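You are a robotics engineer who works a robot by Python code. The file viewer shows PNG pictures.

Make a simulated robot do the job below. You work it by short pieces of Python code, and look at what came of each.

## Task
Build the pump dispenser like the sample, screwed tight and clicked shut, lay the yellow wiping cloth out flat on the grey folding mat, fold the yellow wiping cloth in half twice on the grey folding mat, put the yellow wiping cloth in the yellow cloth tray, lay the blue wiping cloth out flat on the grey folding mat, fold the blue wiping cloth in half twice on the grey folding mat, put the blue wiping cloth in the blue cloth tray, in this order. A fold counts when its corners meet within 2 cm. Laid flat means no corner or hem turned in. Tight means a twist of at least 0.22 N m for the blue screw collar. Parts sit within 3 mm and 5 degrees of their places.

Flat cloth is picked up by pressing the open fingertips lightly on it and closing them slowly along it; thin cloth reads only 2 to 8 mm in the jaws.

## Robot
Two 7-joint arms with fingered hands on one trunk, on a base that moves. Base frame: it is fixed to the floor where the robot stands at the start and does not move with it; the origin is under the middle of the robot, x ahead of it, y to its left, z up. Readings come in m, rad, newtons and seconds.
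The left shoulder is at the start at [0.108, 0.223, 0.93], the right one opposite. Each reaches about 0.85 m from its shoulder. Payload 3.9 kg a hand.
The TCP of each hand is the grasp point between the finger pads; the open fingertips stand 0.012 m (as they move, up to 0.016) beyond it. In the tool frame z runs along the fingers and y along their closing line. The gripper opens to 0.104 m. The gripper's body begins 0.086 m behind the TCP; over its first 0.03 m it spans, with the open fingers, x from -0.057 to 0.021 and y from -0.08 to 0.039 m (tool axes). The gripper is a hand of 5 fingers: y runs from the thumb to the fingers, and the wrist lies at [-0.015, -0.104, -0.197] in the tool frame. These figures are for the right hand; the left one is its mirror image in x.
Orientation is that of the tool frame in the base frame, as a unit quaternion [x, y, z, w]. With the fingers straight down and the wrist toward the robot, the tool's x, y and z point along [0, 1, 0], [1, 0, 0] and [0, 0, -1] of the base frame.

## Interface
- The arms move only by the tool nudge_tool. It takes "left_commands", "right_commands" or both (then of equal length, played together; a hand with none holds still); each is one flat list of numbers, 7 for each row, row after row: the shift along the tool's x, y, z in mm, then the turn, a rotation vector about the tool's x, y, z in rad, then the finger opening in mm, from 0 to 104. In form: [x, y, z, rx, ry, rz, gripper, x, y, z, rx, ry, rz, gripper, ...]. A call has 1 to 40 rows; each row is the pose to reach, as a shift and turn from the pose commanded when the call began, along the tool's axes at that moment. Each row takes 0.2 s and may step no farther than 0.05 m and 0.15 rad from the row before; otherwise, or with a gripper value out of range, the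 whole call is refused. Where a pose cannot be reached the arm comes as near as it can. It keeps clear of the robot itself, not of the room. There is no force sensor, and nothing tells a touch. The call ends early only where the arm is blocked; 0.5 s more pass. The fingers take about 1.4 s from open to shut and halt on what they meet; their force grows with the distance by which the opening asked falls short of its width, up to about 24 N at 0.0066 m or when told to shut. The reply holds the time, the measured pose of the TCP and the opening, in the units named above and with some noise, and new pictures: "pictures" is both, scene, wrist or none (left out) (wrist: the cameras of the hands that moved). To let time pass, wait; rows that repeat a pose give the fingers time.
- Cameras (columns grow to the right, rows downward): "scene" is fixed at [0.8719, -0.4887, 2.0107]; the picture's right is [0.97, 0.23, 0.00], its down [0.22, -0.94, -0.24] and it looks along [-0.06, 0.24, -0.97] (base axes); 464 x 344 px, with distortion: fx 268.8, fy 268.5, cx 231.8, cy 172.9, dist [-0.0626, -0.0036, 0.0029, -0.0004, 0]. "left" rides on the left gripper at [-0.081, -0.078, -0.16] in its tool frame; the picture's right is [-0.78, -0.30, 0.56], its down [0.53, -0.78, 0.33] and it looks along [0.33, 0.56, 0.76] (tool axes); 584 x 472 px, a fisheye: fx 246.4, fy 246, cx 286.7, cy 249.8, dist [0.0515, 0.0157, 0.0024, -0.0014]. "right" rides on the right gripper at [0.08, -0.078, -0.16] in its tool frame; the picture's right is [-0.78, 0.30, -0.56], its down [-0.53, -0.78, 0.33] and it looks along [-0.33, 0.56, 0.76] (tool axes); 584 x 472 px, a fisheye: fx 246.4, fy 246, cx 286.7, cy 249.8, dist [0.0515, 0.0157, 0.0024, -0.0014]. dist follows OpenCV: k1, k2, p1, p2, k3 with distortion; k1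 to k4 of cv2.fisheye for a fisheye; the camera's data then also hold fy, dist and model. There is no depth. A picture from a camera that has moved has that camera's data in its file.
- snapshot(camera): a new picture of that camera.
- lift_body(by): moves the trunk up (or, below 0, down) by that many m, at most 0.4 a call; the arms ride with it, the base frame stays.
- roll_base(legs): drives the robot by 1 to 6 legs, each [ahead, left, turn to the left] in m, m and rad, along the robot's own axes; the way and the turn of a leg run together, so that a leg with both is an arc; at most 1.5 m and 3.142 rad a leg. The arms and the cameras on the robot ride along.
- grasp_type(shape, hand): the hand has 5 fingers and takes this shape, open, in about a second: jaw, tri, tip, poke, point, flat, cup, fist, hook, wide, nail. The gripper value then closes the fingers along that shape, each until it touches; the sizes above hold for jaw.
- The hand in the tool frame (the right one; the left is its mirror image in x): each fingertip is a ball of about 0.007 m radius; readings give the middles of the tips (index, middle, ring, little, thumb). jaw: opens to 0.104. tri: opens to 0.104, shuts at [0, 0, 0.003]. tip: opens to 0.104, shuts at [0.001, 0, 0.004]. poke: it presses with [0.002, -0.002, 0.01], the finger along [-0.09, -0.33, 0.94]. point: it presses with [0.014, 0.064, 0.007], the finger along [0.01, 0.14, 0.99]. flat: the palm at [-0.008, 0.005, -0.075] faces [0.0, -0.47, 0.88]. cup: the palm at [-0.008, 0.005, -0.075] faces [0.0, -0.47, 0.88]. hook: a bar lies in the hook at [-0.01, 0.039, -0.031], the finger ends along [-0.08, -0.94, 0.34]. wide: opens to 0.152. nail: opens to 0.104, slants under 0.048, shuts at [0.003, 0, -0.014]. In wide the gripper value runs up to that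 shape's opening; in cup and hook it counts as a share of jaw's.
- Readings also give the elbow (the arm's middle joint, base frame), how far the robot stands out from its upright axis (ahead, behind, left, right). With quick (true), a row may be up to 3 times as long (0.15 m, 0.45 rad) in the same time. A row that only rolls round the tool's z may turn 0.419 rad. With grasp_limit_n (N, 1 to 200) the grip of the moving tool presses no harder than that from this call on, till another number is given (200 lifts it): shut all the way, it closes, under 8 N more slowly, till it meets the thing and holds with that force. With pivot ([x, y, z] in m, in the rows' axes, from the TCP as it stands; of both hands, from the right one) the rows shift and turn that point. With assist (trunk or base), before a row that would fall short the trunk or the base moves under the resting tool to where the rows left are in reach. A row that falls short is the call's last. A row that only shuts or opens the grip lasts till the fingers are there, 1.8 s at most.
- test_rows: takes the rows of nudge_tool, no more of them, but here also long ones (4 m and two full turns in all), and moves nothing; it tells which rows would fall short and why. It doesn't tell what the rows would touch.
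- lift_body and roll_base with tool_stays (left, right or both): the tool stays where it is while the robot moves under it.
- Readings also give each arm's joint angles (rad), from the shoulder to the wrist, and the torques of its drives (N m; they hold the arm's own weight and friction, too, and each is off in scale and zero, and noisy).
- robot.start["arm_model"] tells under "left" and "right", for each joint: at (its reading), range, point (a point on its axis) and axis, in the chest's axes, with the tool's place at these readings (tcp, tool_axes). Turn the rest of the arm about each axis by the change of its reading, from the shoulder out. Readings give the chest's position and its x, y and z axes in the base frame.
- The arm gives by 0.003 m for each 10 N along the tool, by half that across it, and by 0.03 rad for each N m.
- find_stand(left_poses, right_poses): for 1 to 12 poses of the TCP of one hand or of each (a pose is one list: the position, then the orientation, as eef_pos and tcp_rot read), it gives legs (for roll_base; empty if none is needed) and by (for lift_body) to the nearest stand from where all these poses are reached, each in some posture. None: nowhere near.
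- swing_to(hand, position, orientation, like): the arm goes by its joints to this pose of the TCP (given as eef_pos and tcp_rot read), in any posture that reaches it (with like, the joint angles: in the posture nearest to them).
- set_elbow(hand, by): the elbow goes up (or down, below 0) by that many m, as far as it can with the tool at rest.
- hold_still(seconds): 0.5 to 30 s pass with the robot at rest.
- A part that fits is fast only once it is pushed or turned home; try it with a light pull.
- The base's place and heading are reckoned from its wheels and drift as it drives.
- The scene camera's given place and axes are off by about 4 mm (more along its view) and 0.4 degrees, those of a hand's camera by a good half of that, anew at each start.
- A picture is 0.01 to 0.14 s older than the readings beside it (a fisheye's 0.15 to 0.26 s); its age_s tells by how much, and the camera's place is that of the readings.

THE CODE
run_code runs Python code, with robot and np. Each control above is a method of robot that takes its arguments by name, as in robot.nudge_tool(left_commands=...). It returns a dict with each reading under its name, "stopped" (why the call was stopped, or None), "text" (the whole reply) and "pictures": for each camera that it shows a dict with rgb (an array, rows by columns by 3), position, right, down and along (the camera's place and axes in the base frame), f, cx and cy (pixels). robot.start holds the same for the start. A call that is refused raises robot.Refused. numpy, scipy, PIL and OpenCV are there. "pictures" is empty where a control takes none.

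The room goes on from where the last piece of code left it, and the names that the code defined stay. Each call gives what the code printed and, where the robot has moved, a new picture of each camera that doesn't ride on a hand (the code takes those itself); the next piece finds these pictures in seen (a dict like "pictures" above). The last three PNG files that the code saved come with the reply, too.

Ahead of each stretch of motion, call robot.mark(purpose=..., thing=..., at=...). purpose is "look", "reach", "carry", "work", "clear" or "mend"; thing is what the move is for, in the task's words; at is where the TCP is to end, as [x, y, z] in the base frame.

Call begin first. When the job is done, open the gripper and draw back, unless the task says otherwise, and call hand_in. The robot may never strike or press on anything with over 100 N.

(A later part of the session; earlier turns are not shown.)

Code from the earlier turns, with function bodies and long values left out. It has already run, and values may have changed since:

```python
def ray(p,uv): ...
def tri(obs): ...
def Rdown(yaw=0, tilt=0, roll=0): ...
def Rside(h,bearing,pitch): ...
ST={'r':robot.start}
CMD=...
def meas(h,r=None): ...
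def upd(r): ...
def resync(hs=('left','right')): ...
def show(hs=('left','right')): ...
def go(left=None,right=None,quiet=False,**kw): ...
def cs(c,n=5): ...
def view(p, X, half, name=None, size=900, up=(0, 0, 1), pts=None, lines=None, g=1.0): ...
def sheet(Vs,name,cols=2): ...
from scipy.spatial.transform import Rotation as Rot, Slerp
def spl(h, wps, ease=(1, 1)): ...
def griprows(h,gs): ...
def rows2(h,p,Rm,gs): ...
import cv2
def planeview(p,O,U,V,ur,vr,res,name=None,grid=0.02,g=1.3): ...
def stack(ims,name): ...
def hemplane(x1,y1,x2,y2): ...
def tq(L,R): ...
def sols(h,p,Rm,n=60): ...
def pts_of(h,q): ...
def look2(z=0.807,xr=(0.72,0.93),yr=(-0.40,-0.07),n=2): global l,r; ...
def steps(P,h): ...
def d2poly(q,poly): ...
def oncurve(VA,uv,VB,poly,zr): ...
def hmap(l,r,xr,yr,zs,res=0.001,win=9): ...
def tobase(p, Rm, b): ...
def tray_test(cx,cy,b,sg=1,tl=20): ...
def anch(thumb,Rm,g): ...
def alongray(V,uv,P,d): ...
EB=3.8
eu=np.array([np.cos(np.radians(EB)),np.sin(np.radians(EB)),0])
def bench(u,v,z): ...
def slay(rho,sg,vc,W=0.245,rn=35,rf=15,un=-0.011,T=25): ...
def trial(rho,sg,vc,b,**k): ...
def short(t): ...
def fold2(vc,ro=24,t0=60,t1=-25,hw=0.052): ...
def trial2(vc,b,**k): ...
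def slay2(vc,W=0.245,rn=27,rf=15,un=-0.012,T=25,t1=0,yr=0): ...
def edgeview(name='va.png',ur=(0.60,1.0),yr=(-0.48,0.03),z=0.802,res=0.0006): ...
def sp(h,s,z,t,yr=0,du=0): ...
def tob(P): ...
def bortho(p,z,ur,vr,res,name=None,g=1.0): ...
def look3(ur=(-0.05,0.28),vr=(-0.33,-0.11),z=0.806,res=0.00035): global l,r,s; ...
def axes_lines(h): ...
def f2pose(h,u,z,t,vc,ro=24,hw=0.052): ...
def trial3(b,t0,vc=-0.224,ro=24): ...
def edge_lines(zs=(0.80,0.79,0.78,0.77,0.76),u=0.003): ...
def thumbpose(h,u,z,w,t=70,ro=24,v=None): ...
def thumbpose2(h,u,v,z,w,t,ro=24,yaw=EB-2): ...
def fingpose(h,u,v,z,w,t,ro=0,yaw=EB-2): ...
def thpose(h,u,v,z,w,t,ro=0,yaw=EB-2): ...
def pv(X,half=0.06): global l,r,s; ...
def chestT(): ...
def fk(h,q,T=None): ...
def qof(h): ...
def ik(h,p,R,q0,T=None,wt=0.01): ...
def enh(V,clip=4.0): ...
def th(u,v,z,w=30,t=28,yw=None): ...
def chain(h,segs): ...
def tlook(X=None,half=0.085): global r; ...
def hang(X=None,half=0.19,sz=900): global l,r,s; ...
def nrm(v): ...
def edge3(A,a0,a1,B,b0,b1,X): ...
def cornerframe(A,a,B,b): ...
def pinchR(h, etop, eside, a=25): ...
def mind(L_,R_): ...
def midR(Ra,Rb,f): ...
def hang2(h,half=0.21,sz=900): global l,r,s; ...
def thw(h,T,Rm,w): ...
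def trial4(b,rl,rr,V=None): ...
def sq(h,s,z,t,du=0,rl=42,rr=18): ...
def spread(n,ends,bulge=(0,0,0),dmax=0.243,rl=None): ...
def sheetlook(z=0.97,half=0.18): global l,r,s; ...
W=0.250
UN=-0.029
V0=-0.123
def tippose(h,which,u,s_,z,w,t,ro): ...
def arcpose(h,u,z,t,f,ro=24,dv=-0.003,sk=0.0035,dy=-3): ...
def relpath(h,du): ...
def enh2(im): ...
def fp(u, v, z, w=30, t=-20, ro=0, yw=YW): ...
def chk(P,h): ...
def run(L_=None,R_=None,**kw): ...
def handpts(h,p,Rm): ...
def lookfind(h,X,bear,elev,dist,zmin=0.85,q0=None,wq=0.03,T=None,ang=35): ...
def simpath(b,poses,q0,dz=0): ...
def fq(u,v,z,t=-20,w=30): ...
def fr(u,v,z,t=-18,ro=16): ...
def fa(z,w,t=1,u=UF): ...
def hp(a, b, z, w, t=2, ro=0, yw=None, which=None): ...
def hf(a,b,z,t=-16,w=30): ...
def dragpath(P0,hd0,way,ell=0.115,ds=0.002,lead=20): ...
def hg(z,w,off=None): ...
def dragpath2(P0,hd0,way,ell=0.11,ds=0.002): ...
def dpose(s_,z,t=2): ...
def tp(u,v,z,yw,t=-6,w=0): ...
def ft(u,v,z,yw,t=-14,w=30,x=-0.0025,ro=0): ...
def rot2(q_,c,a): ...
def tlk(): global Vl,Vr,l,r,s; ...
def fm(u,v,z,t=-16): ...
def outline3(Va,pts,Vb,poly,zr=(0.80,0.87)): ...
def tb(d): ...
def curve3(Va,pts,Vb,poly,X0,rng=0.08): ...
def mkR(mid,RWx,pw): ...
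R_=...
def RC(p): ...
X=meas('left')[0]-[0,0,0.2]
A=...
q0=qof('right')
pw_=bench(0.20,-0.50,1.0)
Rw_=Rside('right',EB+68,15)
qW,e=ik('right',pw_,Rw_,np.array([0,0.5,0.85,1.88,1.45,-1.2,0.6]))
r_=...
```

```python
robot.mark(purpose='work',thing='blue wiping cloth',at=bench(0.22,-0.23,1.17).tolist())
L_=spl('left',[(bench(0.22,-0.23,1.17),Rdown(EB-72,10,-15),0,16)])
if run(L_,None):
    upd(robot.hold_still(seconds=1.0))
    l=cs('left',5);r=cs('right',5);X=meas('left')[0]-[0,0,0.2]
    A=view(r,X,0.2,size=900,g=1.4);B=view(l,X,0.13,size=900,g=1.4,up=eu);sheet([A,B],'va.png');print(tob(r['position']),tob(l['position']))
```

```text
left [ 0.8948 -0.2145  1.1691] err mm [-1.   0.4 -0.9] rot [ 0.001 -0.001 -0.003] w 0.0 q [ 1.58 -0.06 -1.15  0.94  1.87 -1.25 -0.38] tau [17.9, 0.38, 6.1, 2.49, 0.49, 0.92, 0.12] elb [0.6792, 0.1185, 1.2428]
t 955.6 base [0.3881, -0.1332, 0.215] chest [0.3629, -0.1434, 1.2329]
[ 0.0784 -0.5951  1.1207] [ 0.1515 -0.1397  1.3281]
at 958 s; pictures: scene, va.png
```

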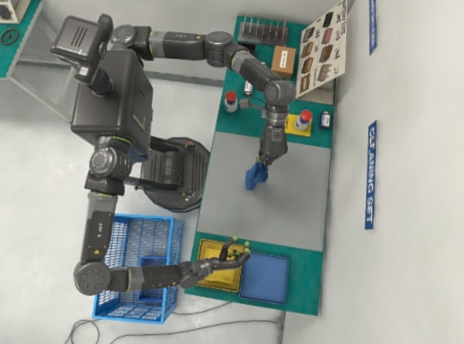

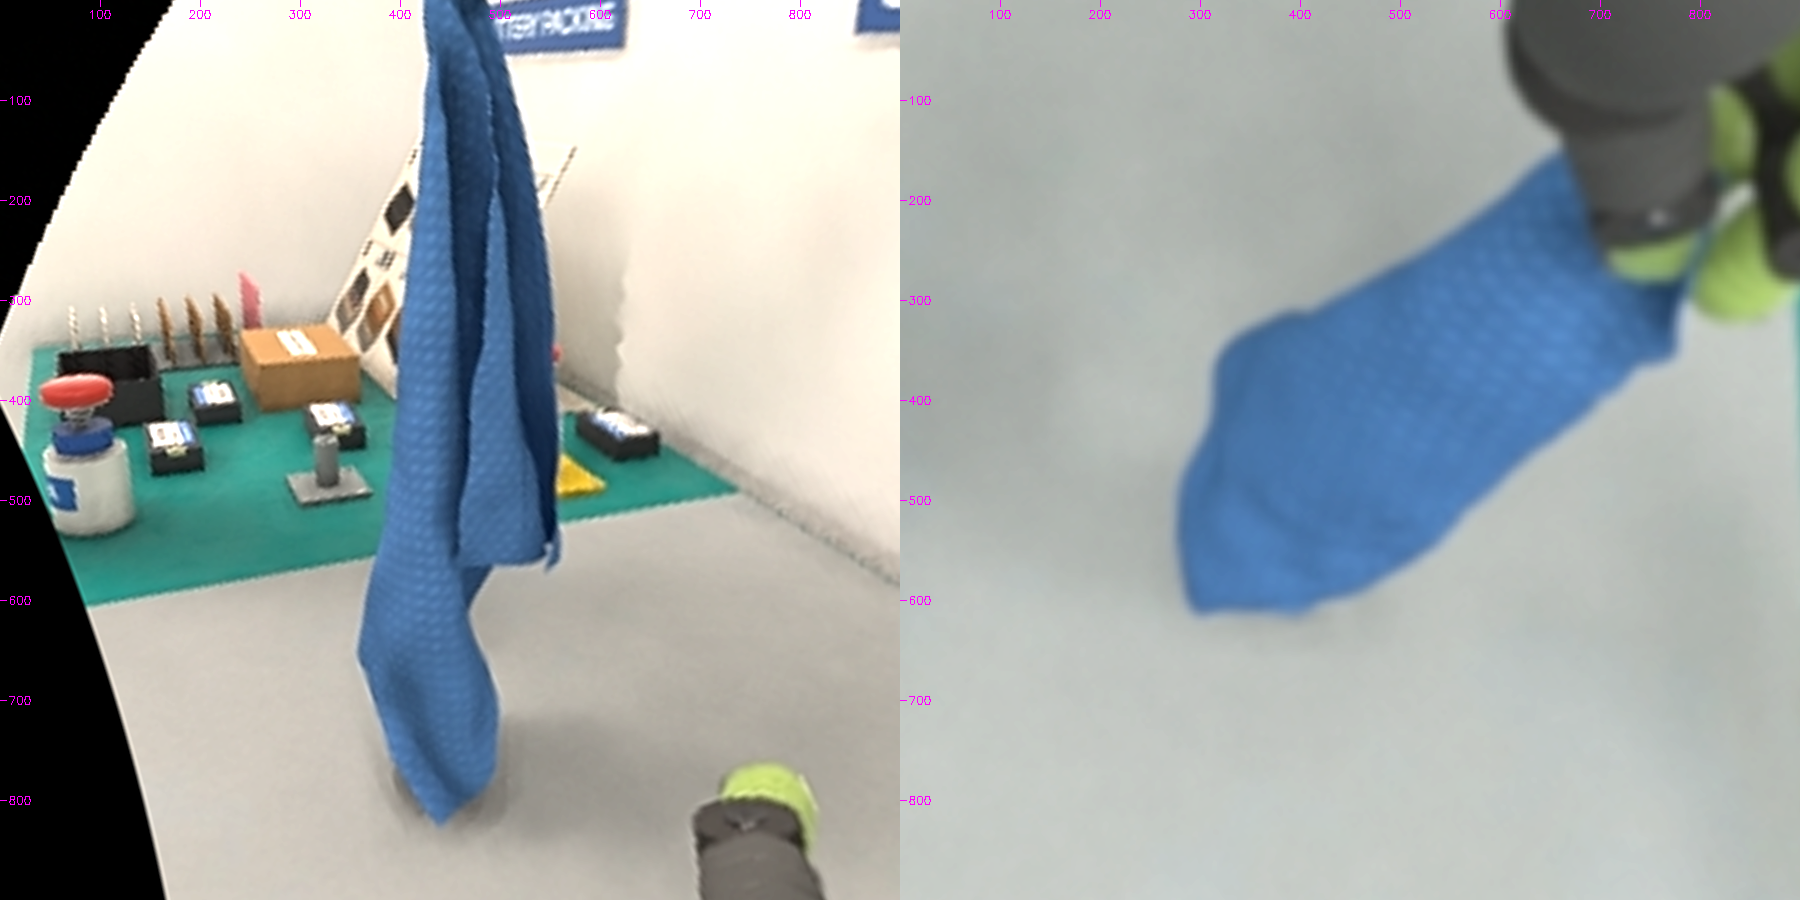

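```python
r=cs('right',16);s=cs('scene',20);l=cs('left',8)
Xm=A['position']+ray(A,(500,520))[0]*np.linalg.norm(X-A['position'])*1.03;print(tob(Xm))
A2=view(r,Xm,0.07,size=900,g=1.8);S2=view(s,Xm+[0,0,0.03],0.11,size=900,g=1.5,up=eu);sheet([A2,S2],'va.png')
A3=view(r,meas('left')[0]-[0,0,0.08],0.1,size=900,g=1.8);L3=view(l,meas('left')[0],0.05,size=900,g=1.5,up=eu);sheet([A3,L3],'vb.png')
```

```text
[ 0.2398 -0.2396  0.9353]
at 966 s; pictures: va.png, vb.png
```

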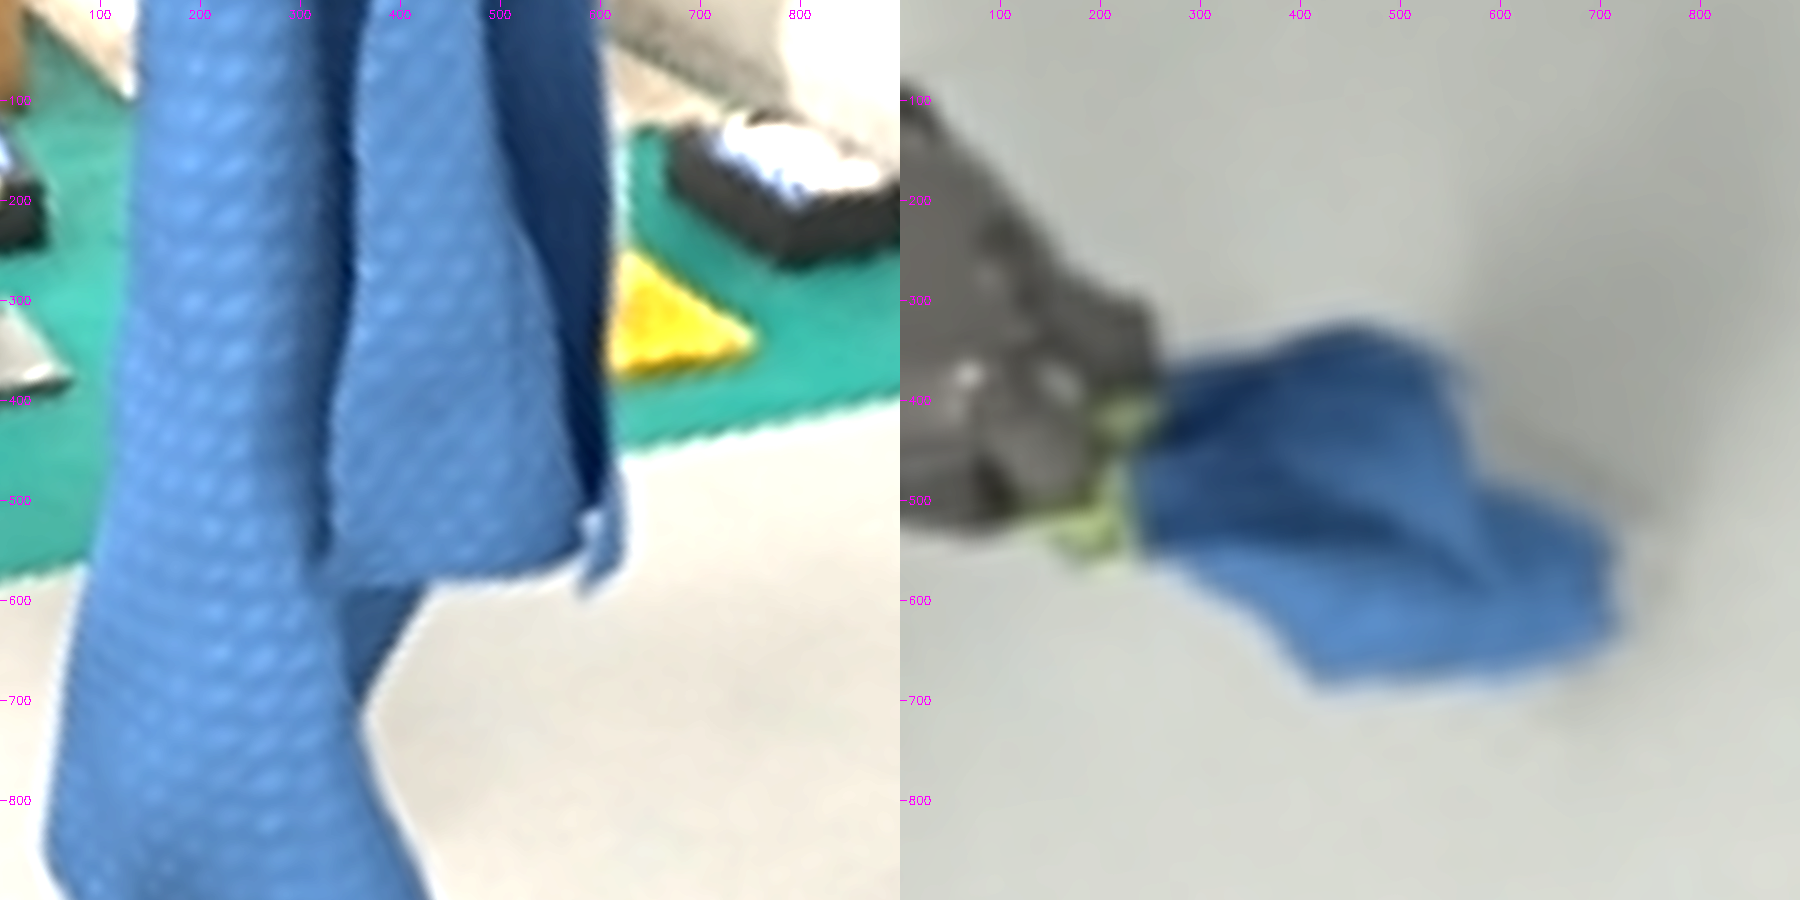

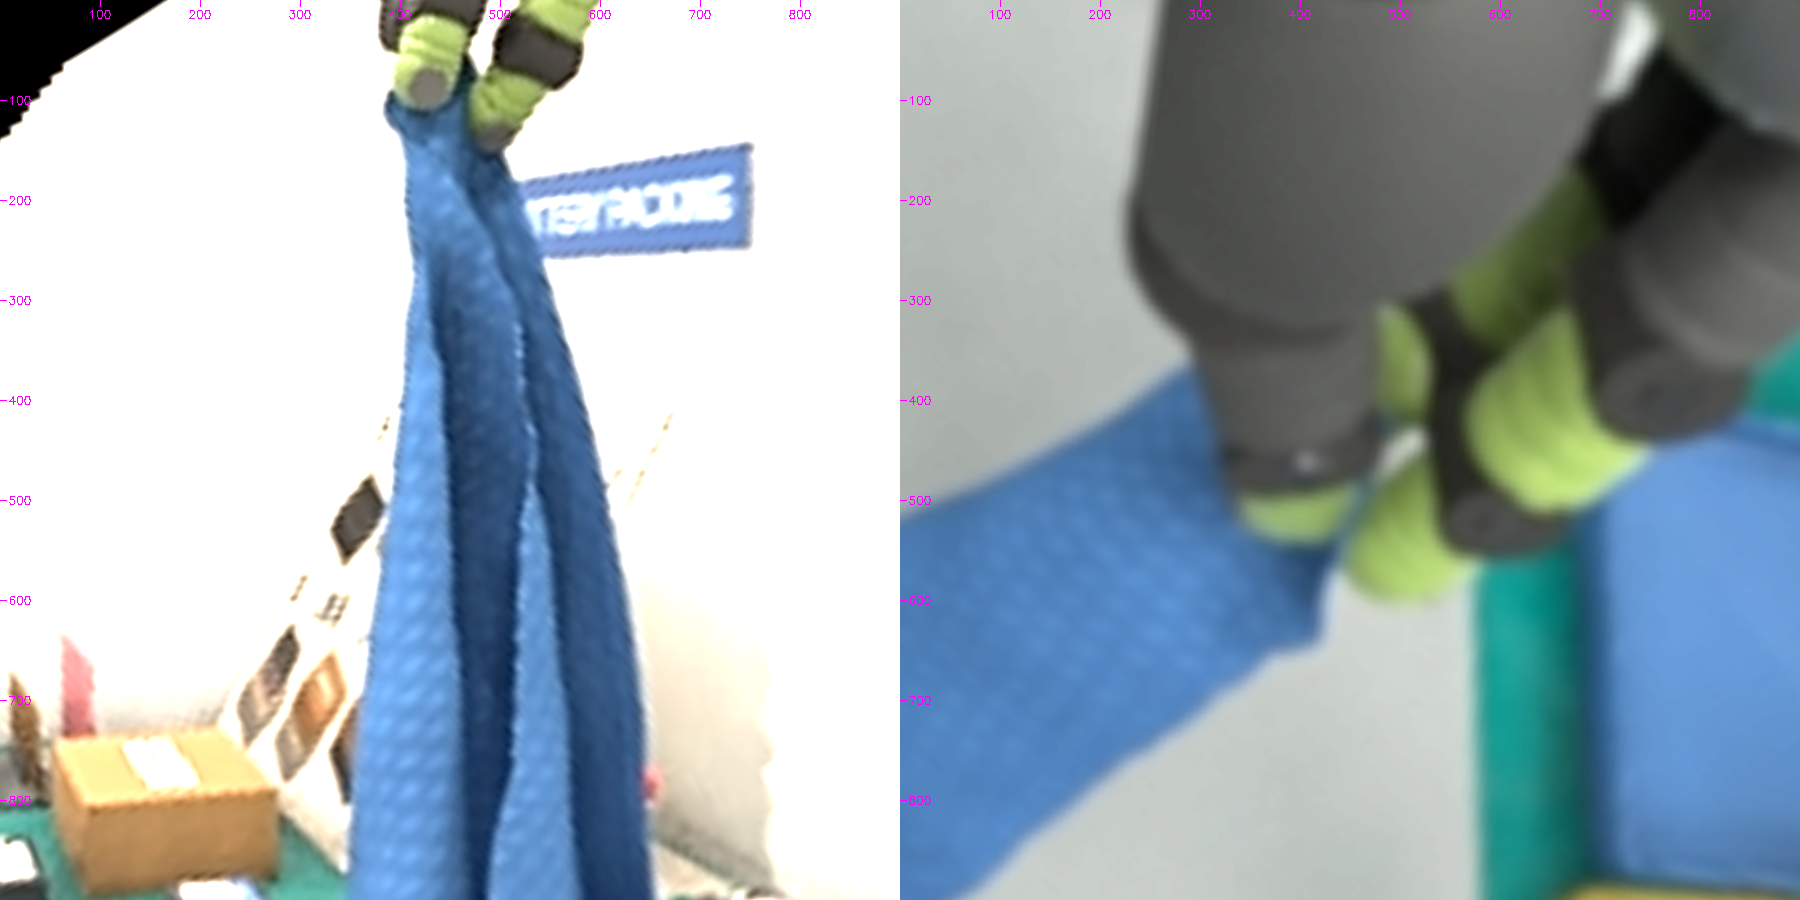

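```python
def rayline(V,a,X0,h=0.06,n=13):
    d=ray(V,a)[0];t0=(X0-V['position'])@d;return V['position']+(t0+np.linspace(-h,h,n))[:,None]*d
LN=[rayline(A2,a,Xm) for a in [(580,595),(320,585),(622,520)]]
S2=view(s,Xm+[0,0,0.01],0.08,size=900,g=1.6,up=eu,lines=LN,pts=LN[0][::2])
S3=view(s,Xm+[0,0,0.01],0.08,size=900,g=1.6,up=eu);g_=S3['rgb'][...,2].astype(float);S3['rgb']=np.dstack([np.clip((g_-cv2.GaussianBlur(g_,(0,0),30))*5+128,0,255).astype(np.uint8)]*3)
sheet([S2,S3],'va.png');print(np.round([tob(x) for x in LN[0][::2]],3))
```

```text
[[ 0.229 -0.305  0.944]
 [ 0.237 -0.29   0.935]
 [ 0.245 -0.274  0.925]
 [ 0.253 -0.258  0.916]
 [ 0.261 -0.243  0.906]
 [ 0.27  -0.227  0.897]
 [ 0.278 -0.212  0.887]]
at 966 s; pictures: va.png
```

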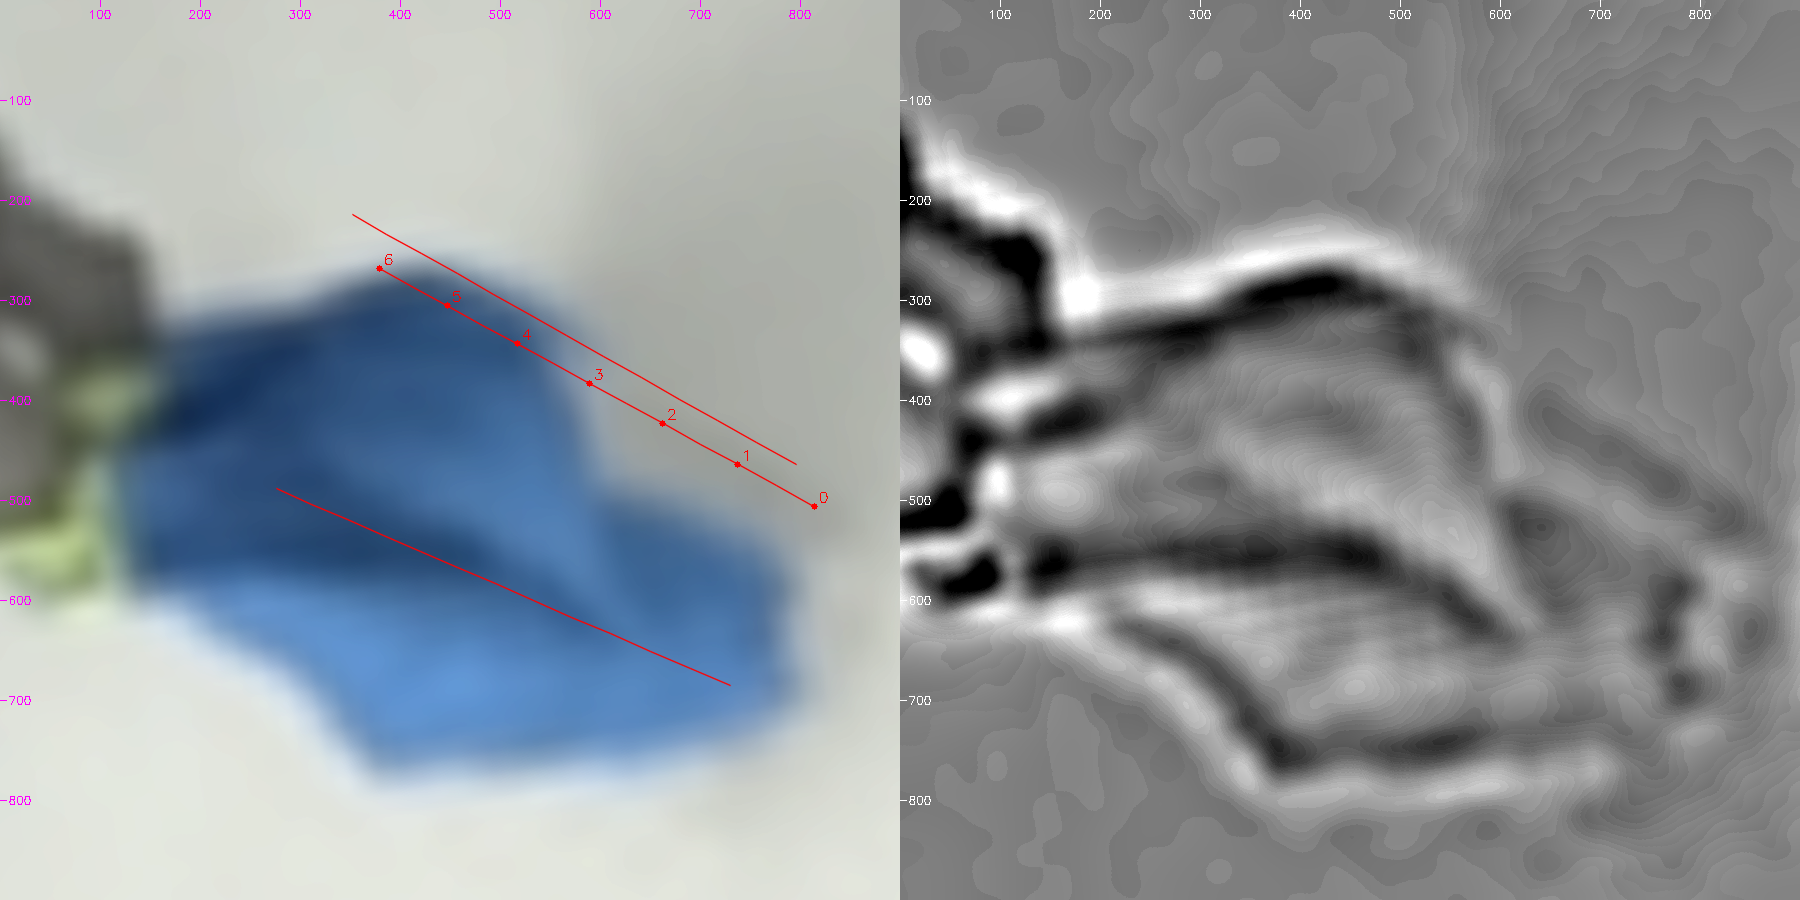

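```python
print(UN,W,V0)
GB=bench(0.258,-0.243,0.924);RB=Rside('right',EB+80,8)
def fl(h,v,z,t,un=0.025,w_=0.25,rl=42,rr=18):
    if h=='left': return bench(un,v,z+0.001),Rdown(EB-90,-t,rl)
    return bench(un+w_,v,z),Rdown(EB+90,t,rr)
R_=chain('right',[[(GB-0.07*RB[:,2],RB,24,5),(GB,RB,24,3)],[(*fl('right',-0.33,1.09,0),0,12)],[(*fl('right',-0.30,1.03,4),0,3),(*fl('right',-0.2,0.92,12),0,3),(*fl('right',-0.12,0.825,27),0,4)]])
print(len(R_),tq(None,R_))
L_=chain('left',[[(*fl('left',-0.33,1.09,0),0,12)],[(*fl('left',-0.30,1.03,4),0,3),(*fl('left',-0.2,0.92,12),0,3),(*fl('left',-0.12,0.825,27),0,4)]])
print(tq(L_,None))
for nm,like in (('now',qof('right')),('nat',qW)):
    q=like
    for p_,R__,_ in R_[::3]+[R_[-1]]:
        q,e=ik('right',p_,R__,q);print(nm,q.round(2),round(e,3),fk('right',q)[2][3].round(2))
```

```text
-0.029 0.25 -0.123
30 right hand would fall short: row 28, 29, 30 (row 28: joint 4 at its end (1 is at the shoulder); short by 0.004 m and 0.0 rad; the last pose is in reach with the trunk moved by -0.15 m; with assist the robot looks for a place from which the rows are in reach)
every row is in reach
now [ 1.81  1.62 -2.49  1.68  0.84  0.57  1.91] 0.0 [ 0.52 -0.67  1.21]
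now [ 1.42  1.2  -2.33  1.62  1.36  0.76  1.51] 0.0 [ 0.64 -0.62  1.2 ]
now [ 1.32  0.99 -2.24  1.59  1.57  0.77  1.34] 0.0 [ 0.68 -0.57  1.17]
now [ 1.51  0.92 -2.42  1.45  1.21  0.79  1.55] 0.0 [ 0.7  -0.55  1.2 ]
now [ 1.75  0.85 -2.56  1.25  0.66  0.97  1.85] 0.0 [ 0.72 -0.54  1.25]
now [ 1.88  0.74 -2.56  1.    0.26  1.27  1.93] 0.0 [ 0.73 -0.51  1.29]
now [ 1.96  0.59 -2.56  0.81 -0.01  1.53  1.79] 0.0 [ 0.74 -0.47  1.32]
now [ 1.92  0.55 -2.54  0.82 -0.06  1.49  1.67] 0.0 [ 0.75 -0.45  1.31]
now [ 1.67  0.45 -2.45  0.78  0.04  1.32  1.57] 0.0 [ 0.77 -0.42  1.25]
now [ 1.25  0.15 -2.31  0.17  0.18  1.48  1.46] 0.005 [ 0.75 -0.32  1.11]
now [ 1.15  0.12 -2.22  0.13  0.23  1.43  1.35] 0.084 [ 0.74 -0.31  1.09]
nat [-0.    0.39  0.76  1.68  1.52 -1.22  0.33] 0.0 [ 0.49 -0.49  0.93]
nat [ 0.09  0.2   0.53  1.62  1.44 -1.13  0.21] 0.0 [ 0.5  -0.42  0.91]
nat [ 0.14  0.06  0.4   1.59  1.35 -1.03  0.17] 0.0 [ 0.51 -0.37  0.91]
nat [ 0.27  0.19  0.34  1.45  1.43 -1.23 -0.02] 0.0 [ 0.56 -0.4   0.93]
nat [ 0.56  0.38  0.21  1.25  1.48 -1.56 -0.26] 0.0 [ 0.65 -0.44  0.98]
nat [ 0.92  0.47  0.01  1.    1.44 -1.88 -0.55] 0.0 [ 0.72 -0.45  1.07]
nat [ 1.25  0.55 -0.46  0.81  1.54 -2.   -0.9 ] 0.0 [ 0.75 -0.45  1.16]
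nat [ 1.22  0.52 -0.51  0.82  1.51 -1.98 -1.04] 0.0 [ 0.75 -0.44  1.15]
nat [ 1.05  0.39 -0.51  0.78  1.5  -1.77 -1.14] 0.0 [ 0.74 -0.41  1.09]
nat [ 1.13  0.13 -0.49  0.17  1.52 -1.57 -1.59] 0.005 [ 0.75 -0.32  1.11]
nat [ 1.06  0.1  -0.43  0.13  1.58 -1.49 -1.71] 0.084 [ 0.74 -0.31  1.09]
at 969 s; pictures: scene
```

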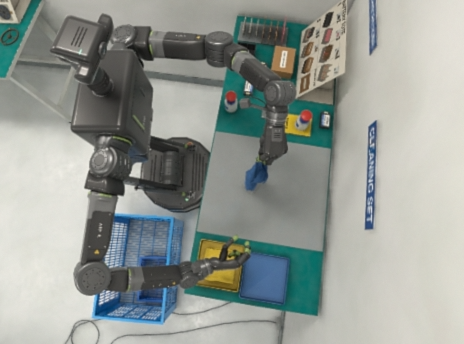

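```python
robot.mark(purpose='reach',thing='blue wiping cloth',at=GB.tolist())
R_=spl('right',[(GB-0.12*RB[:,2]+0.015*RB[:,1],RB,22,6),(GB-0.06*RB[:,2]+0.006*RB[:,1],RB,20,4)])
Aold=A2
if run(None,R_):
    r=cs('right',4)
    A4=view(r,bench(0.245,-0.25,0.935),0.055,size=900,g=1.6,lines=LN,pts=LN[0][::2]);A5=view(r,bench(0.245,-0.25,0.935),0.055,size=900,g=1.8);sheet([A4,A5],'va.png');print(tob(r['position']))
```

```text
right [ 0.9373 -0.2857  0.9317] err mm [ 3.2 -0.6 -0.7] rot [-0.003 -0.002 -0.004] w 0.0198 q [ 1.17  1.13 -2.    1.56  1.3   0.68  1.51] tau [10.62, 5.9, 6.85, 1.26, 0.09, 1.17, 0.01] elb [0.6445, -0.6003, 1.1628]
t 971.2 base [0.3881, -0.1332, 0.215] chest [0.3646, -0.1414, 1.2345]
[ 0.152  -0.434   1.0354]
at 972 s; pictures: scene, va.png
```

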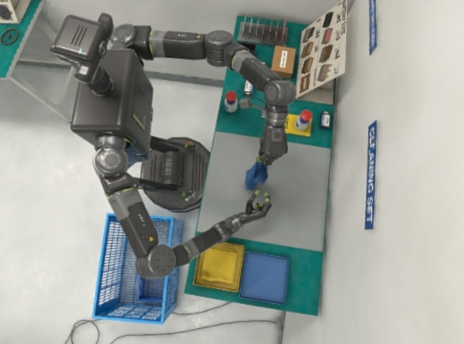

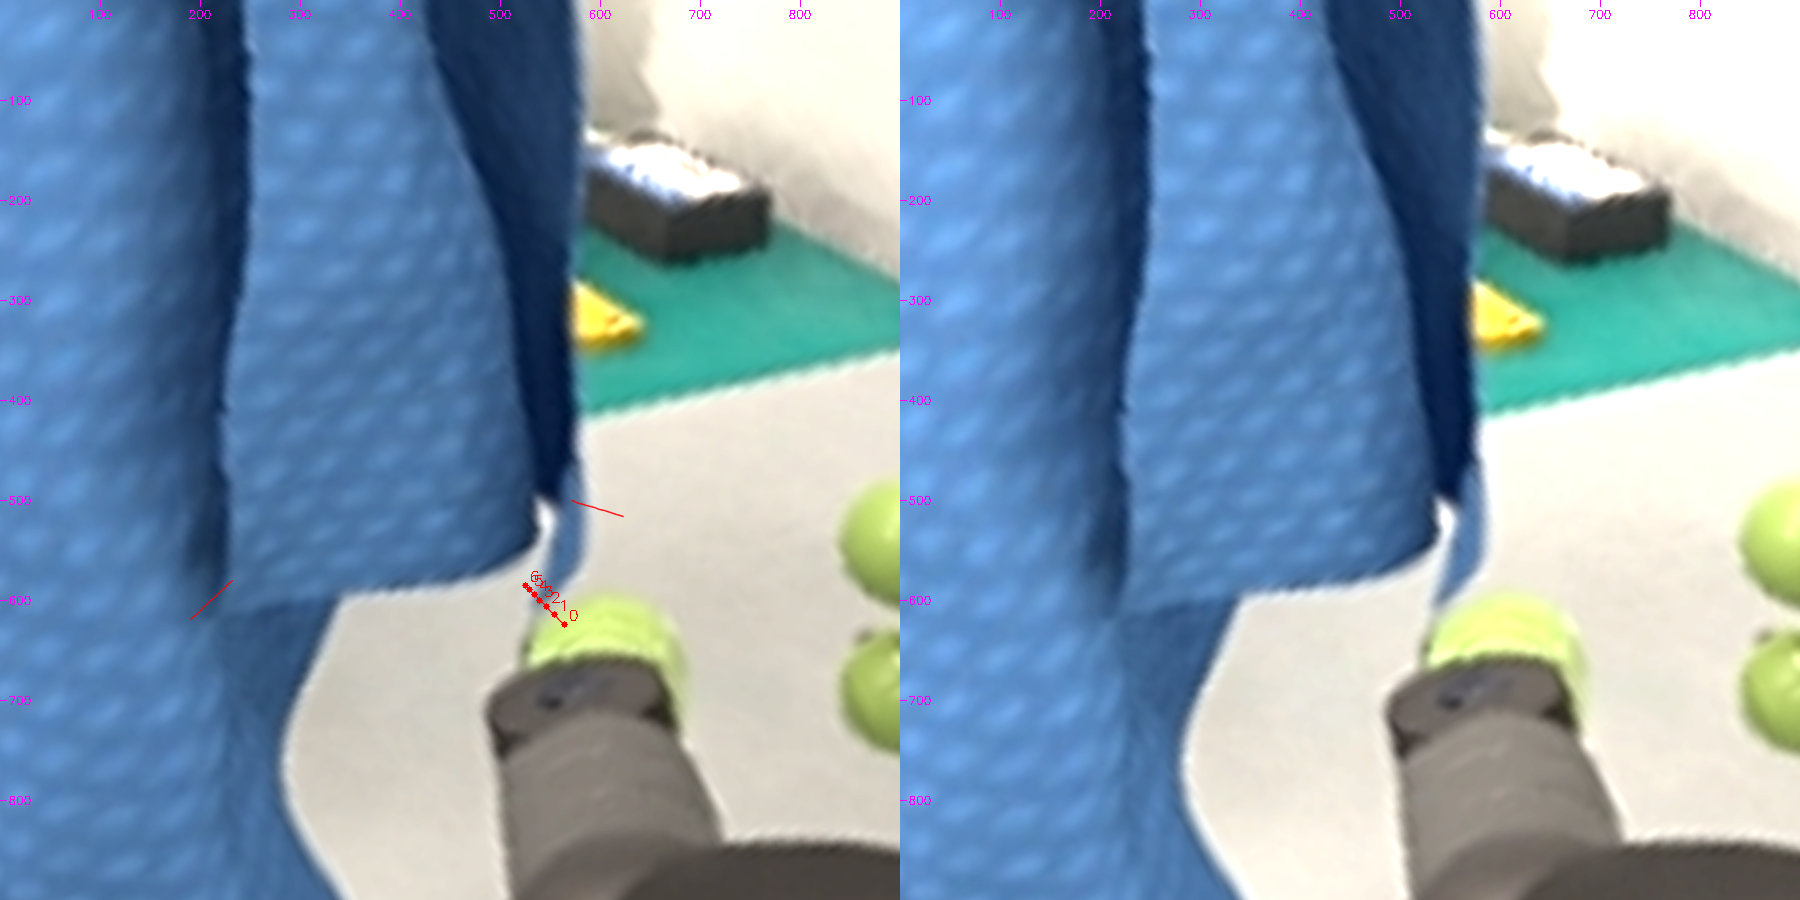

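```python
RB=Rside('right',EB+72,8)
HB=bench(0.254,-0.247,0.982)
R_=spl('right',[(HB-0.045*RB[:,2],RB,20,5)])
if run(None,R_):
    r=cs('right',4)
    A6=view(r,bench(0.245,-0.25,0.955),0.065,size=900,g=1.6,lines=LN,pts=LN[0][::2]);A7=view(r,bench(0.245,-0.25,0.955),0.065,size=900,g=1.8);sheet([A6,A7],'va.png');print(tob(r['position']))
```

```text
right [ 0.9218 -0.2738  0.9876] err mm [ 1.9 -1.  -0.7] rot [-0.002 -0.003  0.001] w 0.019 q [ 1.18  1.26 -1.9   1.87  1.76  0.58  1.03] tau [9.47, 4.8, 6.9, 2.02, -0.32, 1.24, 0.04] elb [0.6194, -0.6257, 1.1825]
t 975.6 base [0.3881, -0.1332, 0.215] chest [0.3626, -0.1428, 1.2358]
[ 0.1219 -0.406   1.0904]
at 976 s; pictures: scene, va.png
```

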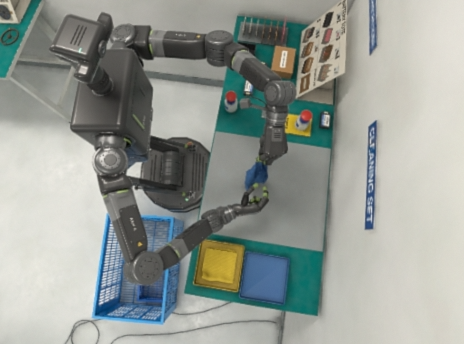

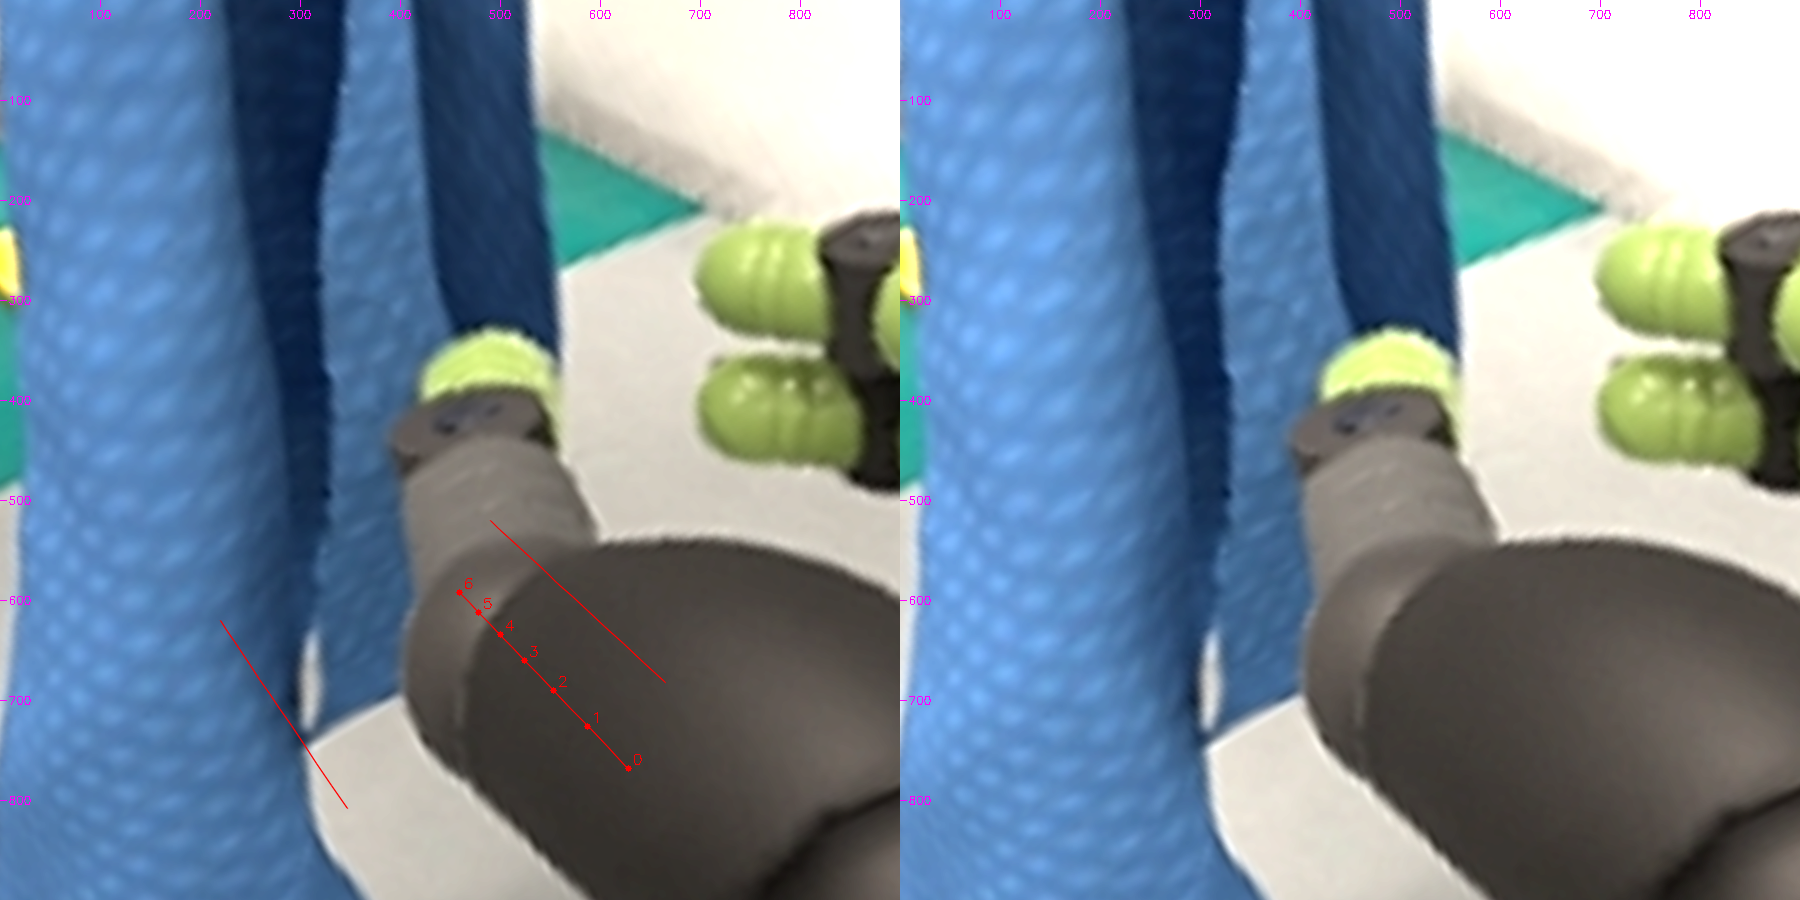

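```python
Aw=view(Aold if False else A,bench(0.245,-0.25,1.0),0.12,size=900) if False else None
print('hem B');HBc=curve3(A7,[(528,20),(535,120),(548,220),(558,310)],A,[(505,80),(525,150),(540,220),(550,290),(556,370),(559,450),(558,520)],bench(0.25,-0.25,0.99),0.07)
print('hem B (A5)');curve3(A7,[(548,220),(558,310)],A5,[(575,-150),(579,0),(581,100),(575,250),(571,350),(577,440),(585,520)],bench(0.25,-0.25,0.97),0.07)
print('hem A');curve3(A7,[(345,90),(322,250),(330,400),(320,580),(305,745)],A5,[(240,-200),(248,0),(252,150),(245,280),(225,420),(232,540),(215,612)],bench(0.22,-0.25,0.96),0.07)
print(tob(tri([(A7,(305,745)),(A2,(320,585))])[0]))
```

```text
hem B
(528, 20) [ 0.2597 -0.2477  1.015 ] 0.8 0.027
(535, 120) [ 0.2619 -0.2471  1.0004] 0.8 0.016
(548, 220) [ 0.2596 -0.2531  0.9884] 0.5 0.01
(558, 310) [ 0.2593 -0.2562  0.9759] 0.1 0.018
hem B (A5)
(548, 220) [ 0.2597 -0.253   0.9884] 0.4 0.021
(558, 310) [ 0.2568 -0.2589  0.978 ] 0.7 0.014
hem A
(345, 90) [ 0.2264 -0.2538  1.0157] 70.0 0.056
(322, 250) [ 0.2178 -0.2603  1.0003] 2.0 0.042
(330, 400) [ 0.2162 -0.2629  0.9814] 1.7 0.025
(320, 580) [ 0.2119 -0.2652  0.957 ] 0.5 0.017
(305, 745) [ 0.2087 -0.264   0.929 ] 3.1 0.036
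[ 0.2071 -0.2666  0.932 ]
at 976 s; pictures: none, as the robot has not moved
```

```python
RB=Rside('right',EB+70,8);fd=nrm(bench(0.47,0.88,0)-bench(0,0,0))
def hb(u,v,z,bite=0.012,lat=0.005): return bench(u,v,z)+bite*fd+lat*RB[:,1]-0.003*RB[:,2]
R_=spl('right',[(hb(0.259,-0.255,0.984,-0.012),RB,20,2),(hb(0.259,-0.255,0.983),RB,20,3),(hb(0.257,-0.258,0.960,lat=0.004),RB,20,3),(hb(0.255,-0.260,0.942,lat=0.003),RB,20,3)])
if run(None,R_):
    r=cs('right',4);s=cs('scene',4);pR_=meas('right')[0]
    A7=view(r,pR_,0.05,size=900,g=1.9);S3=view(s,pR_,0.07,size=900,g=1.6,up=eu);sheet([A7,S3],'va.png')
```

```text
right [ 0.9415 -0.2357  0.9409] err mm [ 1.8 -0.4 -1.5] rot [-0.001 -0.001 -0.002] w 0.019 q [ 1.12  1.07 -1.91  1.74  1.87  0.69  0.93] tau [11.04, 5.14, 6.77, 2.39, -0.28, 1.17, 0.01] elb [0.6582, -0.5859, 1.1513]
t 981.9 base [0.3881, -0.1332, 0.215] chest [0.3634, -0.142, 1.2347]
at 983 s; pictures: scene, va.png
```

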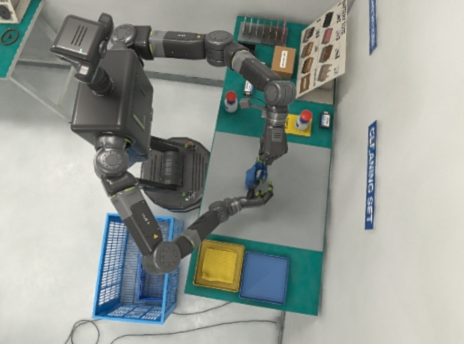

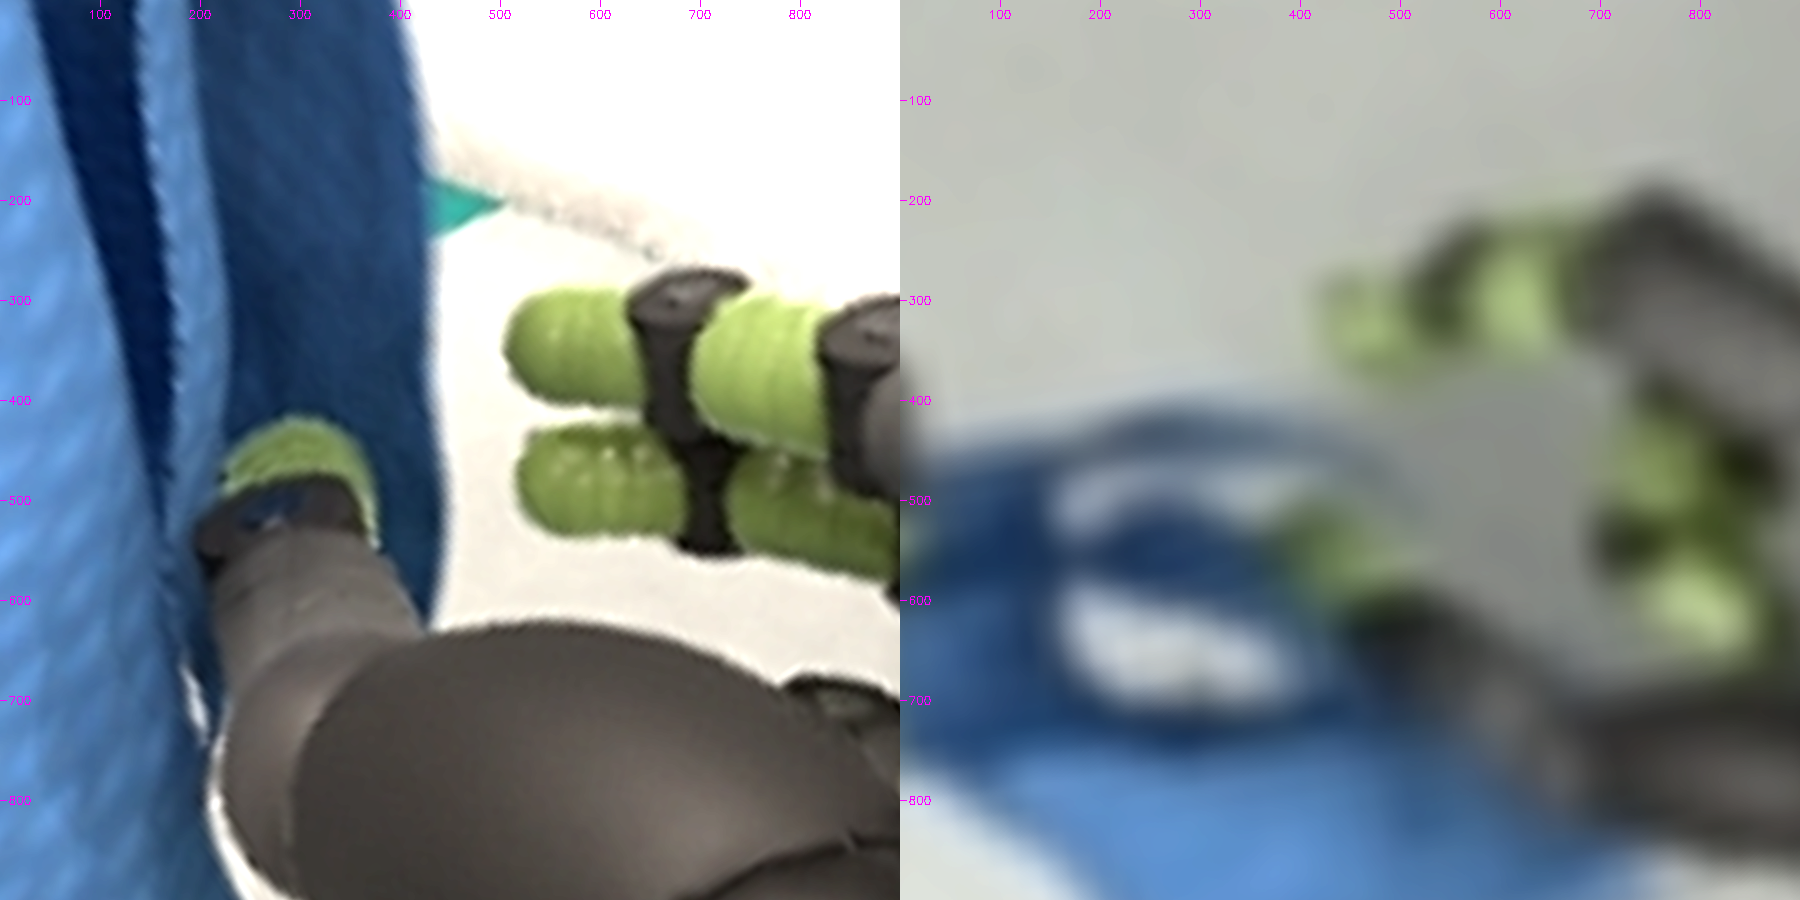

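```python
G2=hb(0.254,-0.2595,0.929,lat=0.001)
R_=spl('right',[(G2,RB,20,3)])
if run(None,R_):
    r=cs('right',3);s=cs('scene',3);pR_=meas('right')[0]
    A7=view(r,pR_,0.05,size=900,g=1.9);S3=view(s,pR_,0.07,size=900,g=1.6,up=eu);sheet([A7,S3],'va.png')
```

```text
right [ 0.9379 -0.2334  0.9289] err mm [ 1.2  0.9 -0.5] rot [-0.001 -0.001 -0.002] w 0.019 q [ 1.09  1.05 -1.91  1.71  1.86  0.71  0.94] tau [11.16, 4.6, 6.68, 1.79, -0.29, 1.2, -0.02] elb [0.6592, -0.5868, 1.1443]
t 986.3 base [0.3881, -0.1332, 0.215] chest [0.3634, -0.142, 1.2346]
at 987 s; pictures: scene, va.png
```

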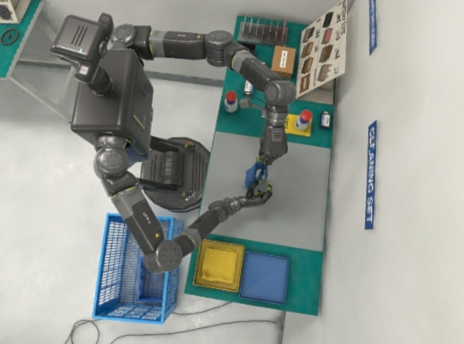

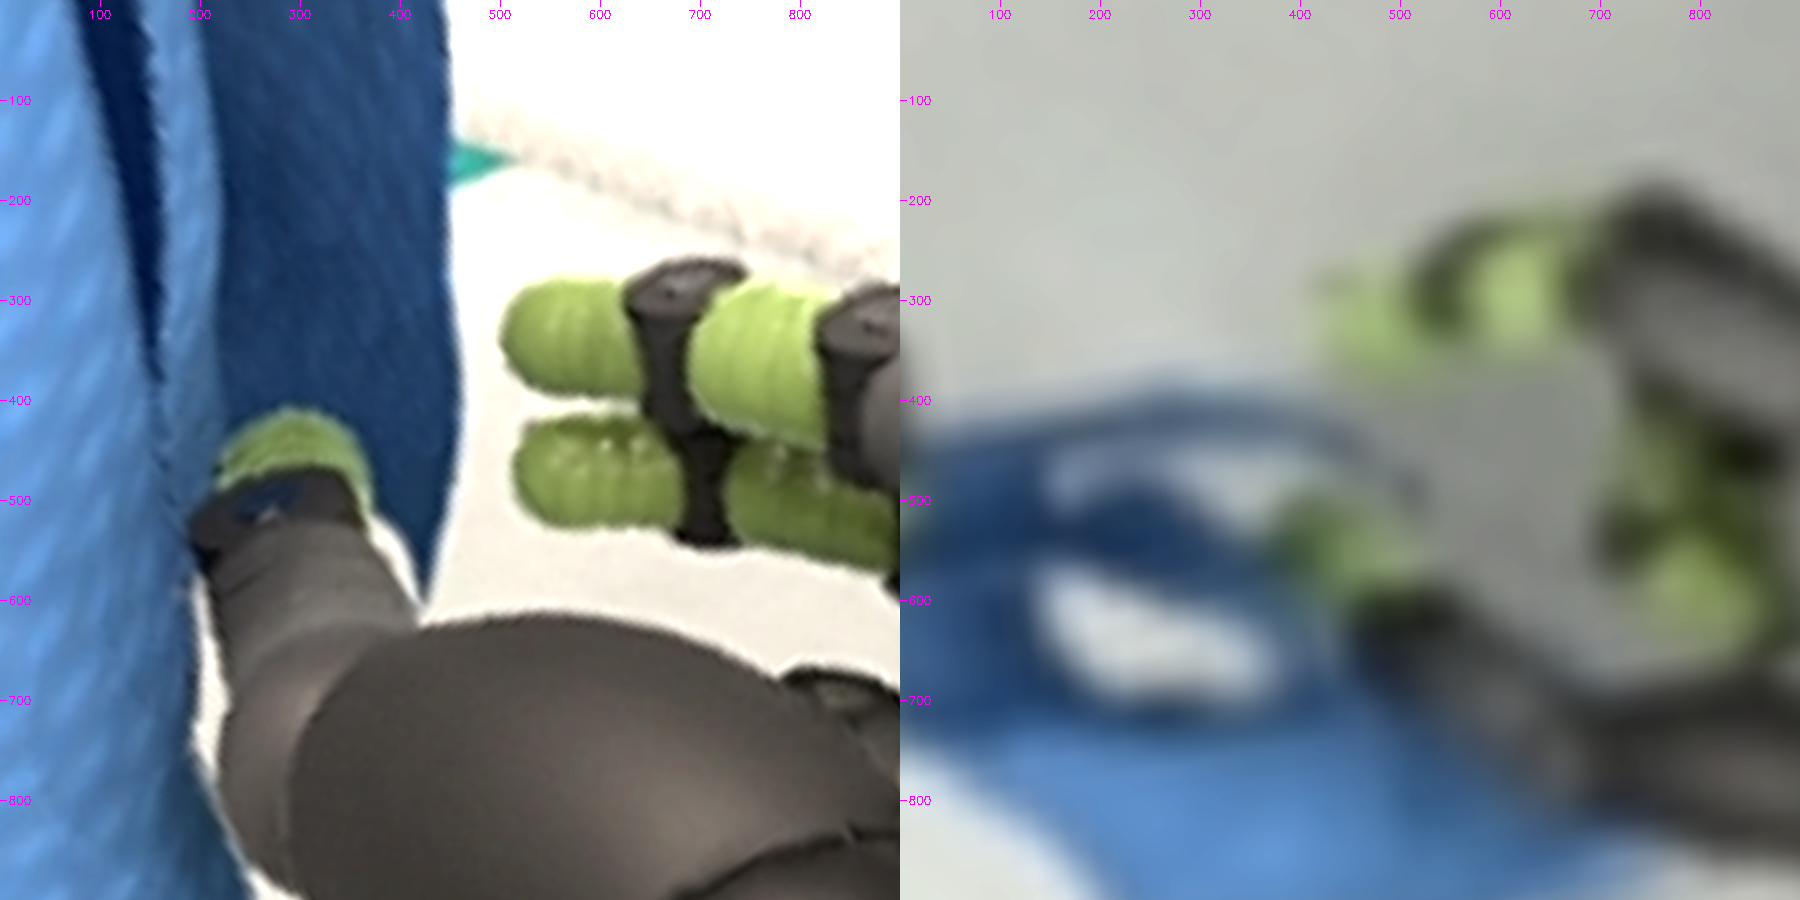

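```python
import inspect
robot.mark(purpose='reach',thing='blue wiping cloth (second corner)',at=[float(x) for x in CMD['right'][0]])
p,Rm,_=CMD['right']
r_=go(None,[[p,Rm,w] for w in (14,7,0,0,0)],grasp_limit_n=9)
l=cs('left',4);r=cs('right',4)
X=meas('right')[0]
A=view(r,X,0.06,size=800,g=1.2);B=view(l,X,0.07,size=800,g=1.2,up=eu);sheet([A,B],'va.png')
print(ST['r']['right_gripper'] if 'right_gripper' in ST['r'] else [k for k in ST['r']])
```

```text
right [ 0.9382 -0.2336  0.9291] err mm [ 1.5  0.7 -0.3] rot [-0.001 -0.001 -0.002] w 0.0 q [ 1.09  1.05 -1.91  1.71  1.86  0.71  0.94] tau [11.53, 5.12, 6.56, 2.2, -0.4, 1.12, 0.01] elb [0.6592, -0.5868, 1.1443]
t 990.6 base [0.3881, -0.1332, 0.215] chest [0.3634, -0.142, 1.2346]
['stopped', 'text', 'clock', 'left_eef_pos', 'left_tcp_rot', 'left_width', 'left_shape', 'left_fingertips', 'left_joint angles', 'left_joint torques', 'left_elbow', 'right_eef_pos', 'right_tcp_rot', 'right_width', 'right_shape', 'right_fingertips', 'right_joint angles', 'right_joint torques', 'right_elbow', "right joints allow a turn about the tool's z of", 'trunk travel left (down, up)', 'robot x, y, heading', 'stands out', 'chest position', 'chest axes', 'pictures']
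at 992 s; pictures: scene, va.png
```

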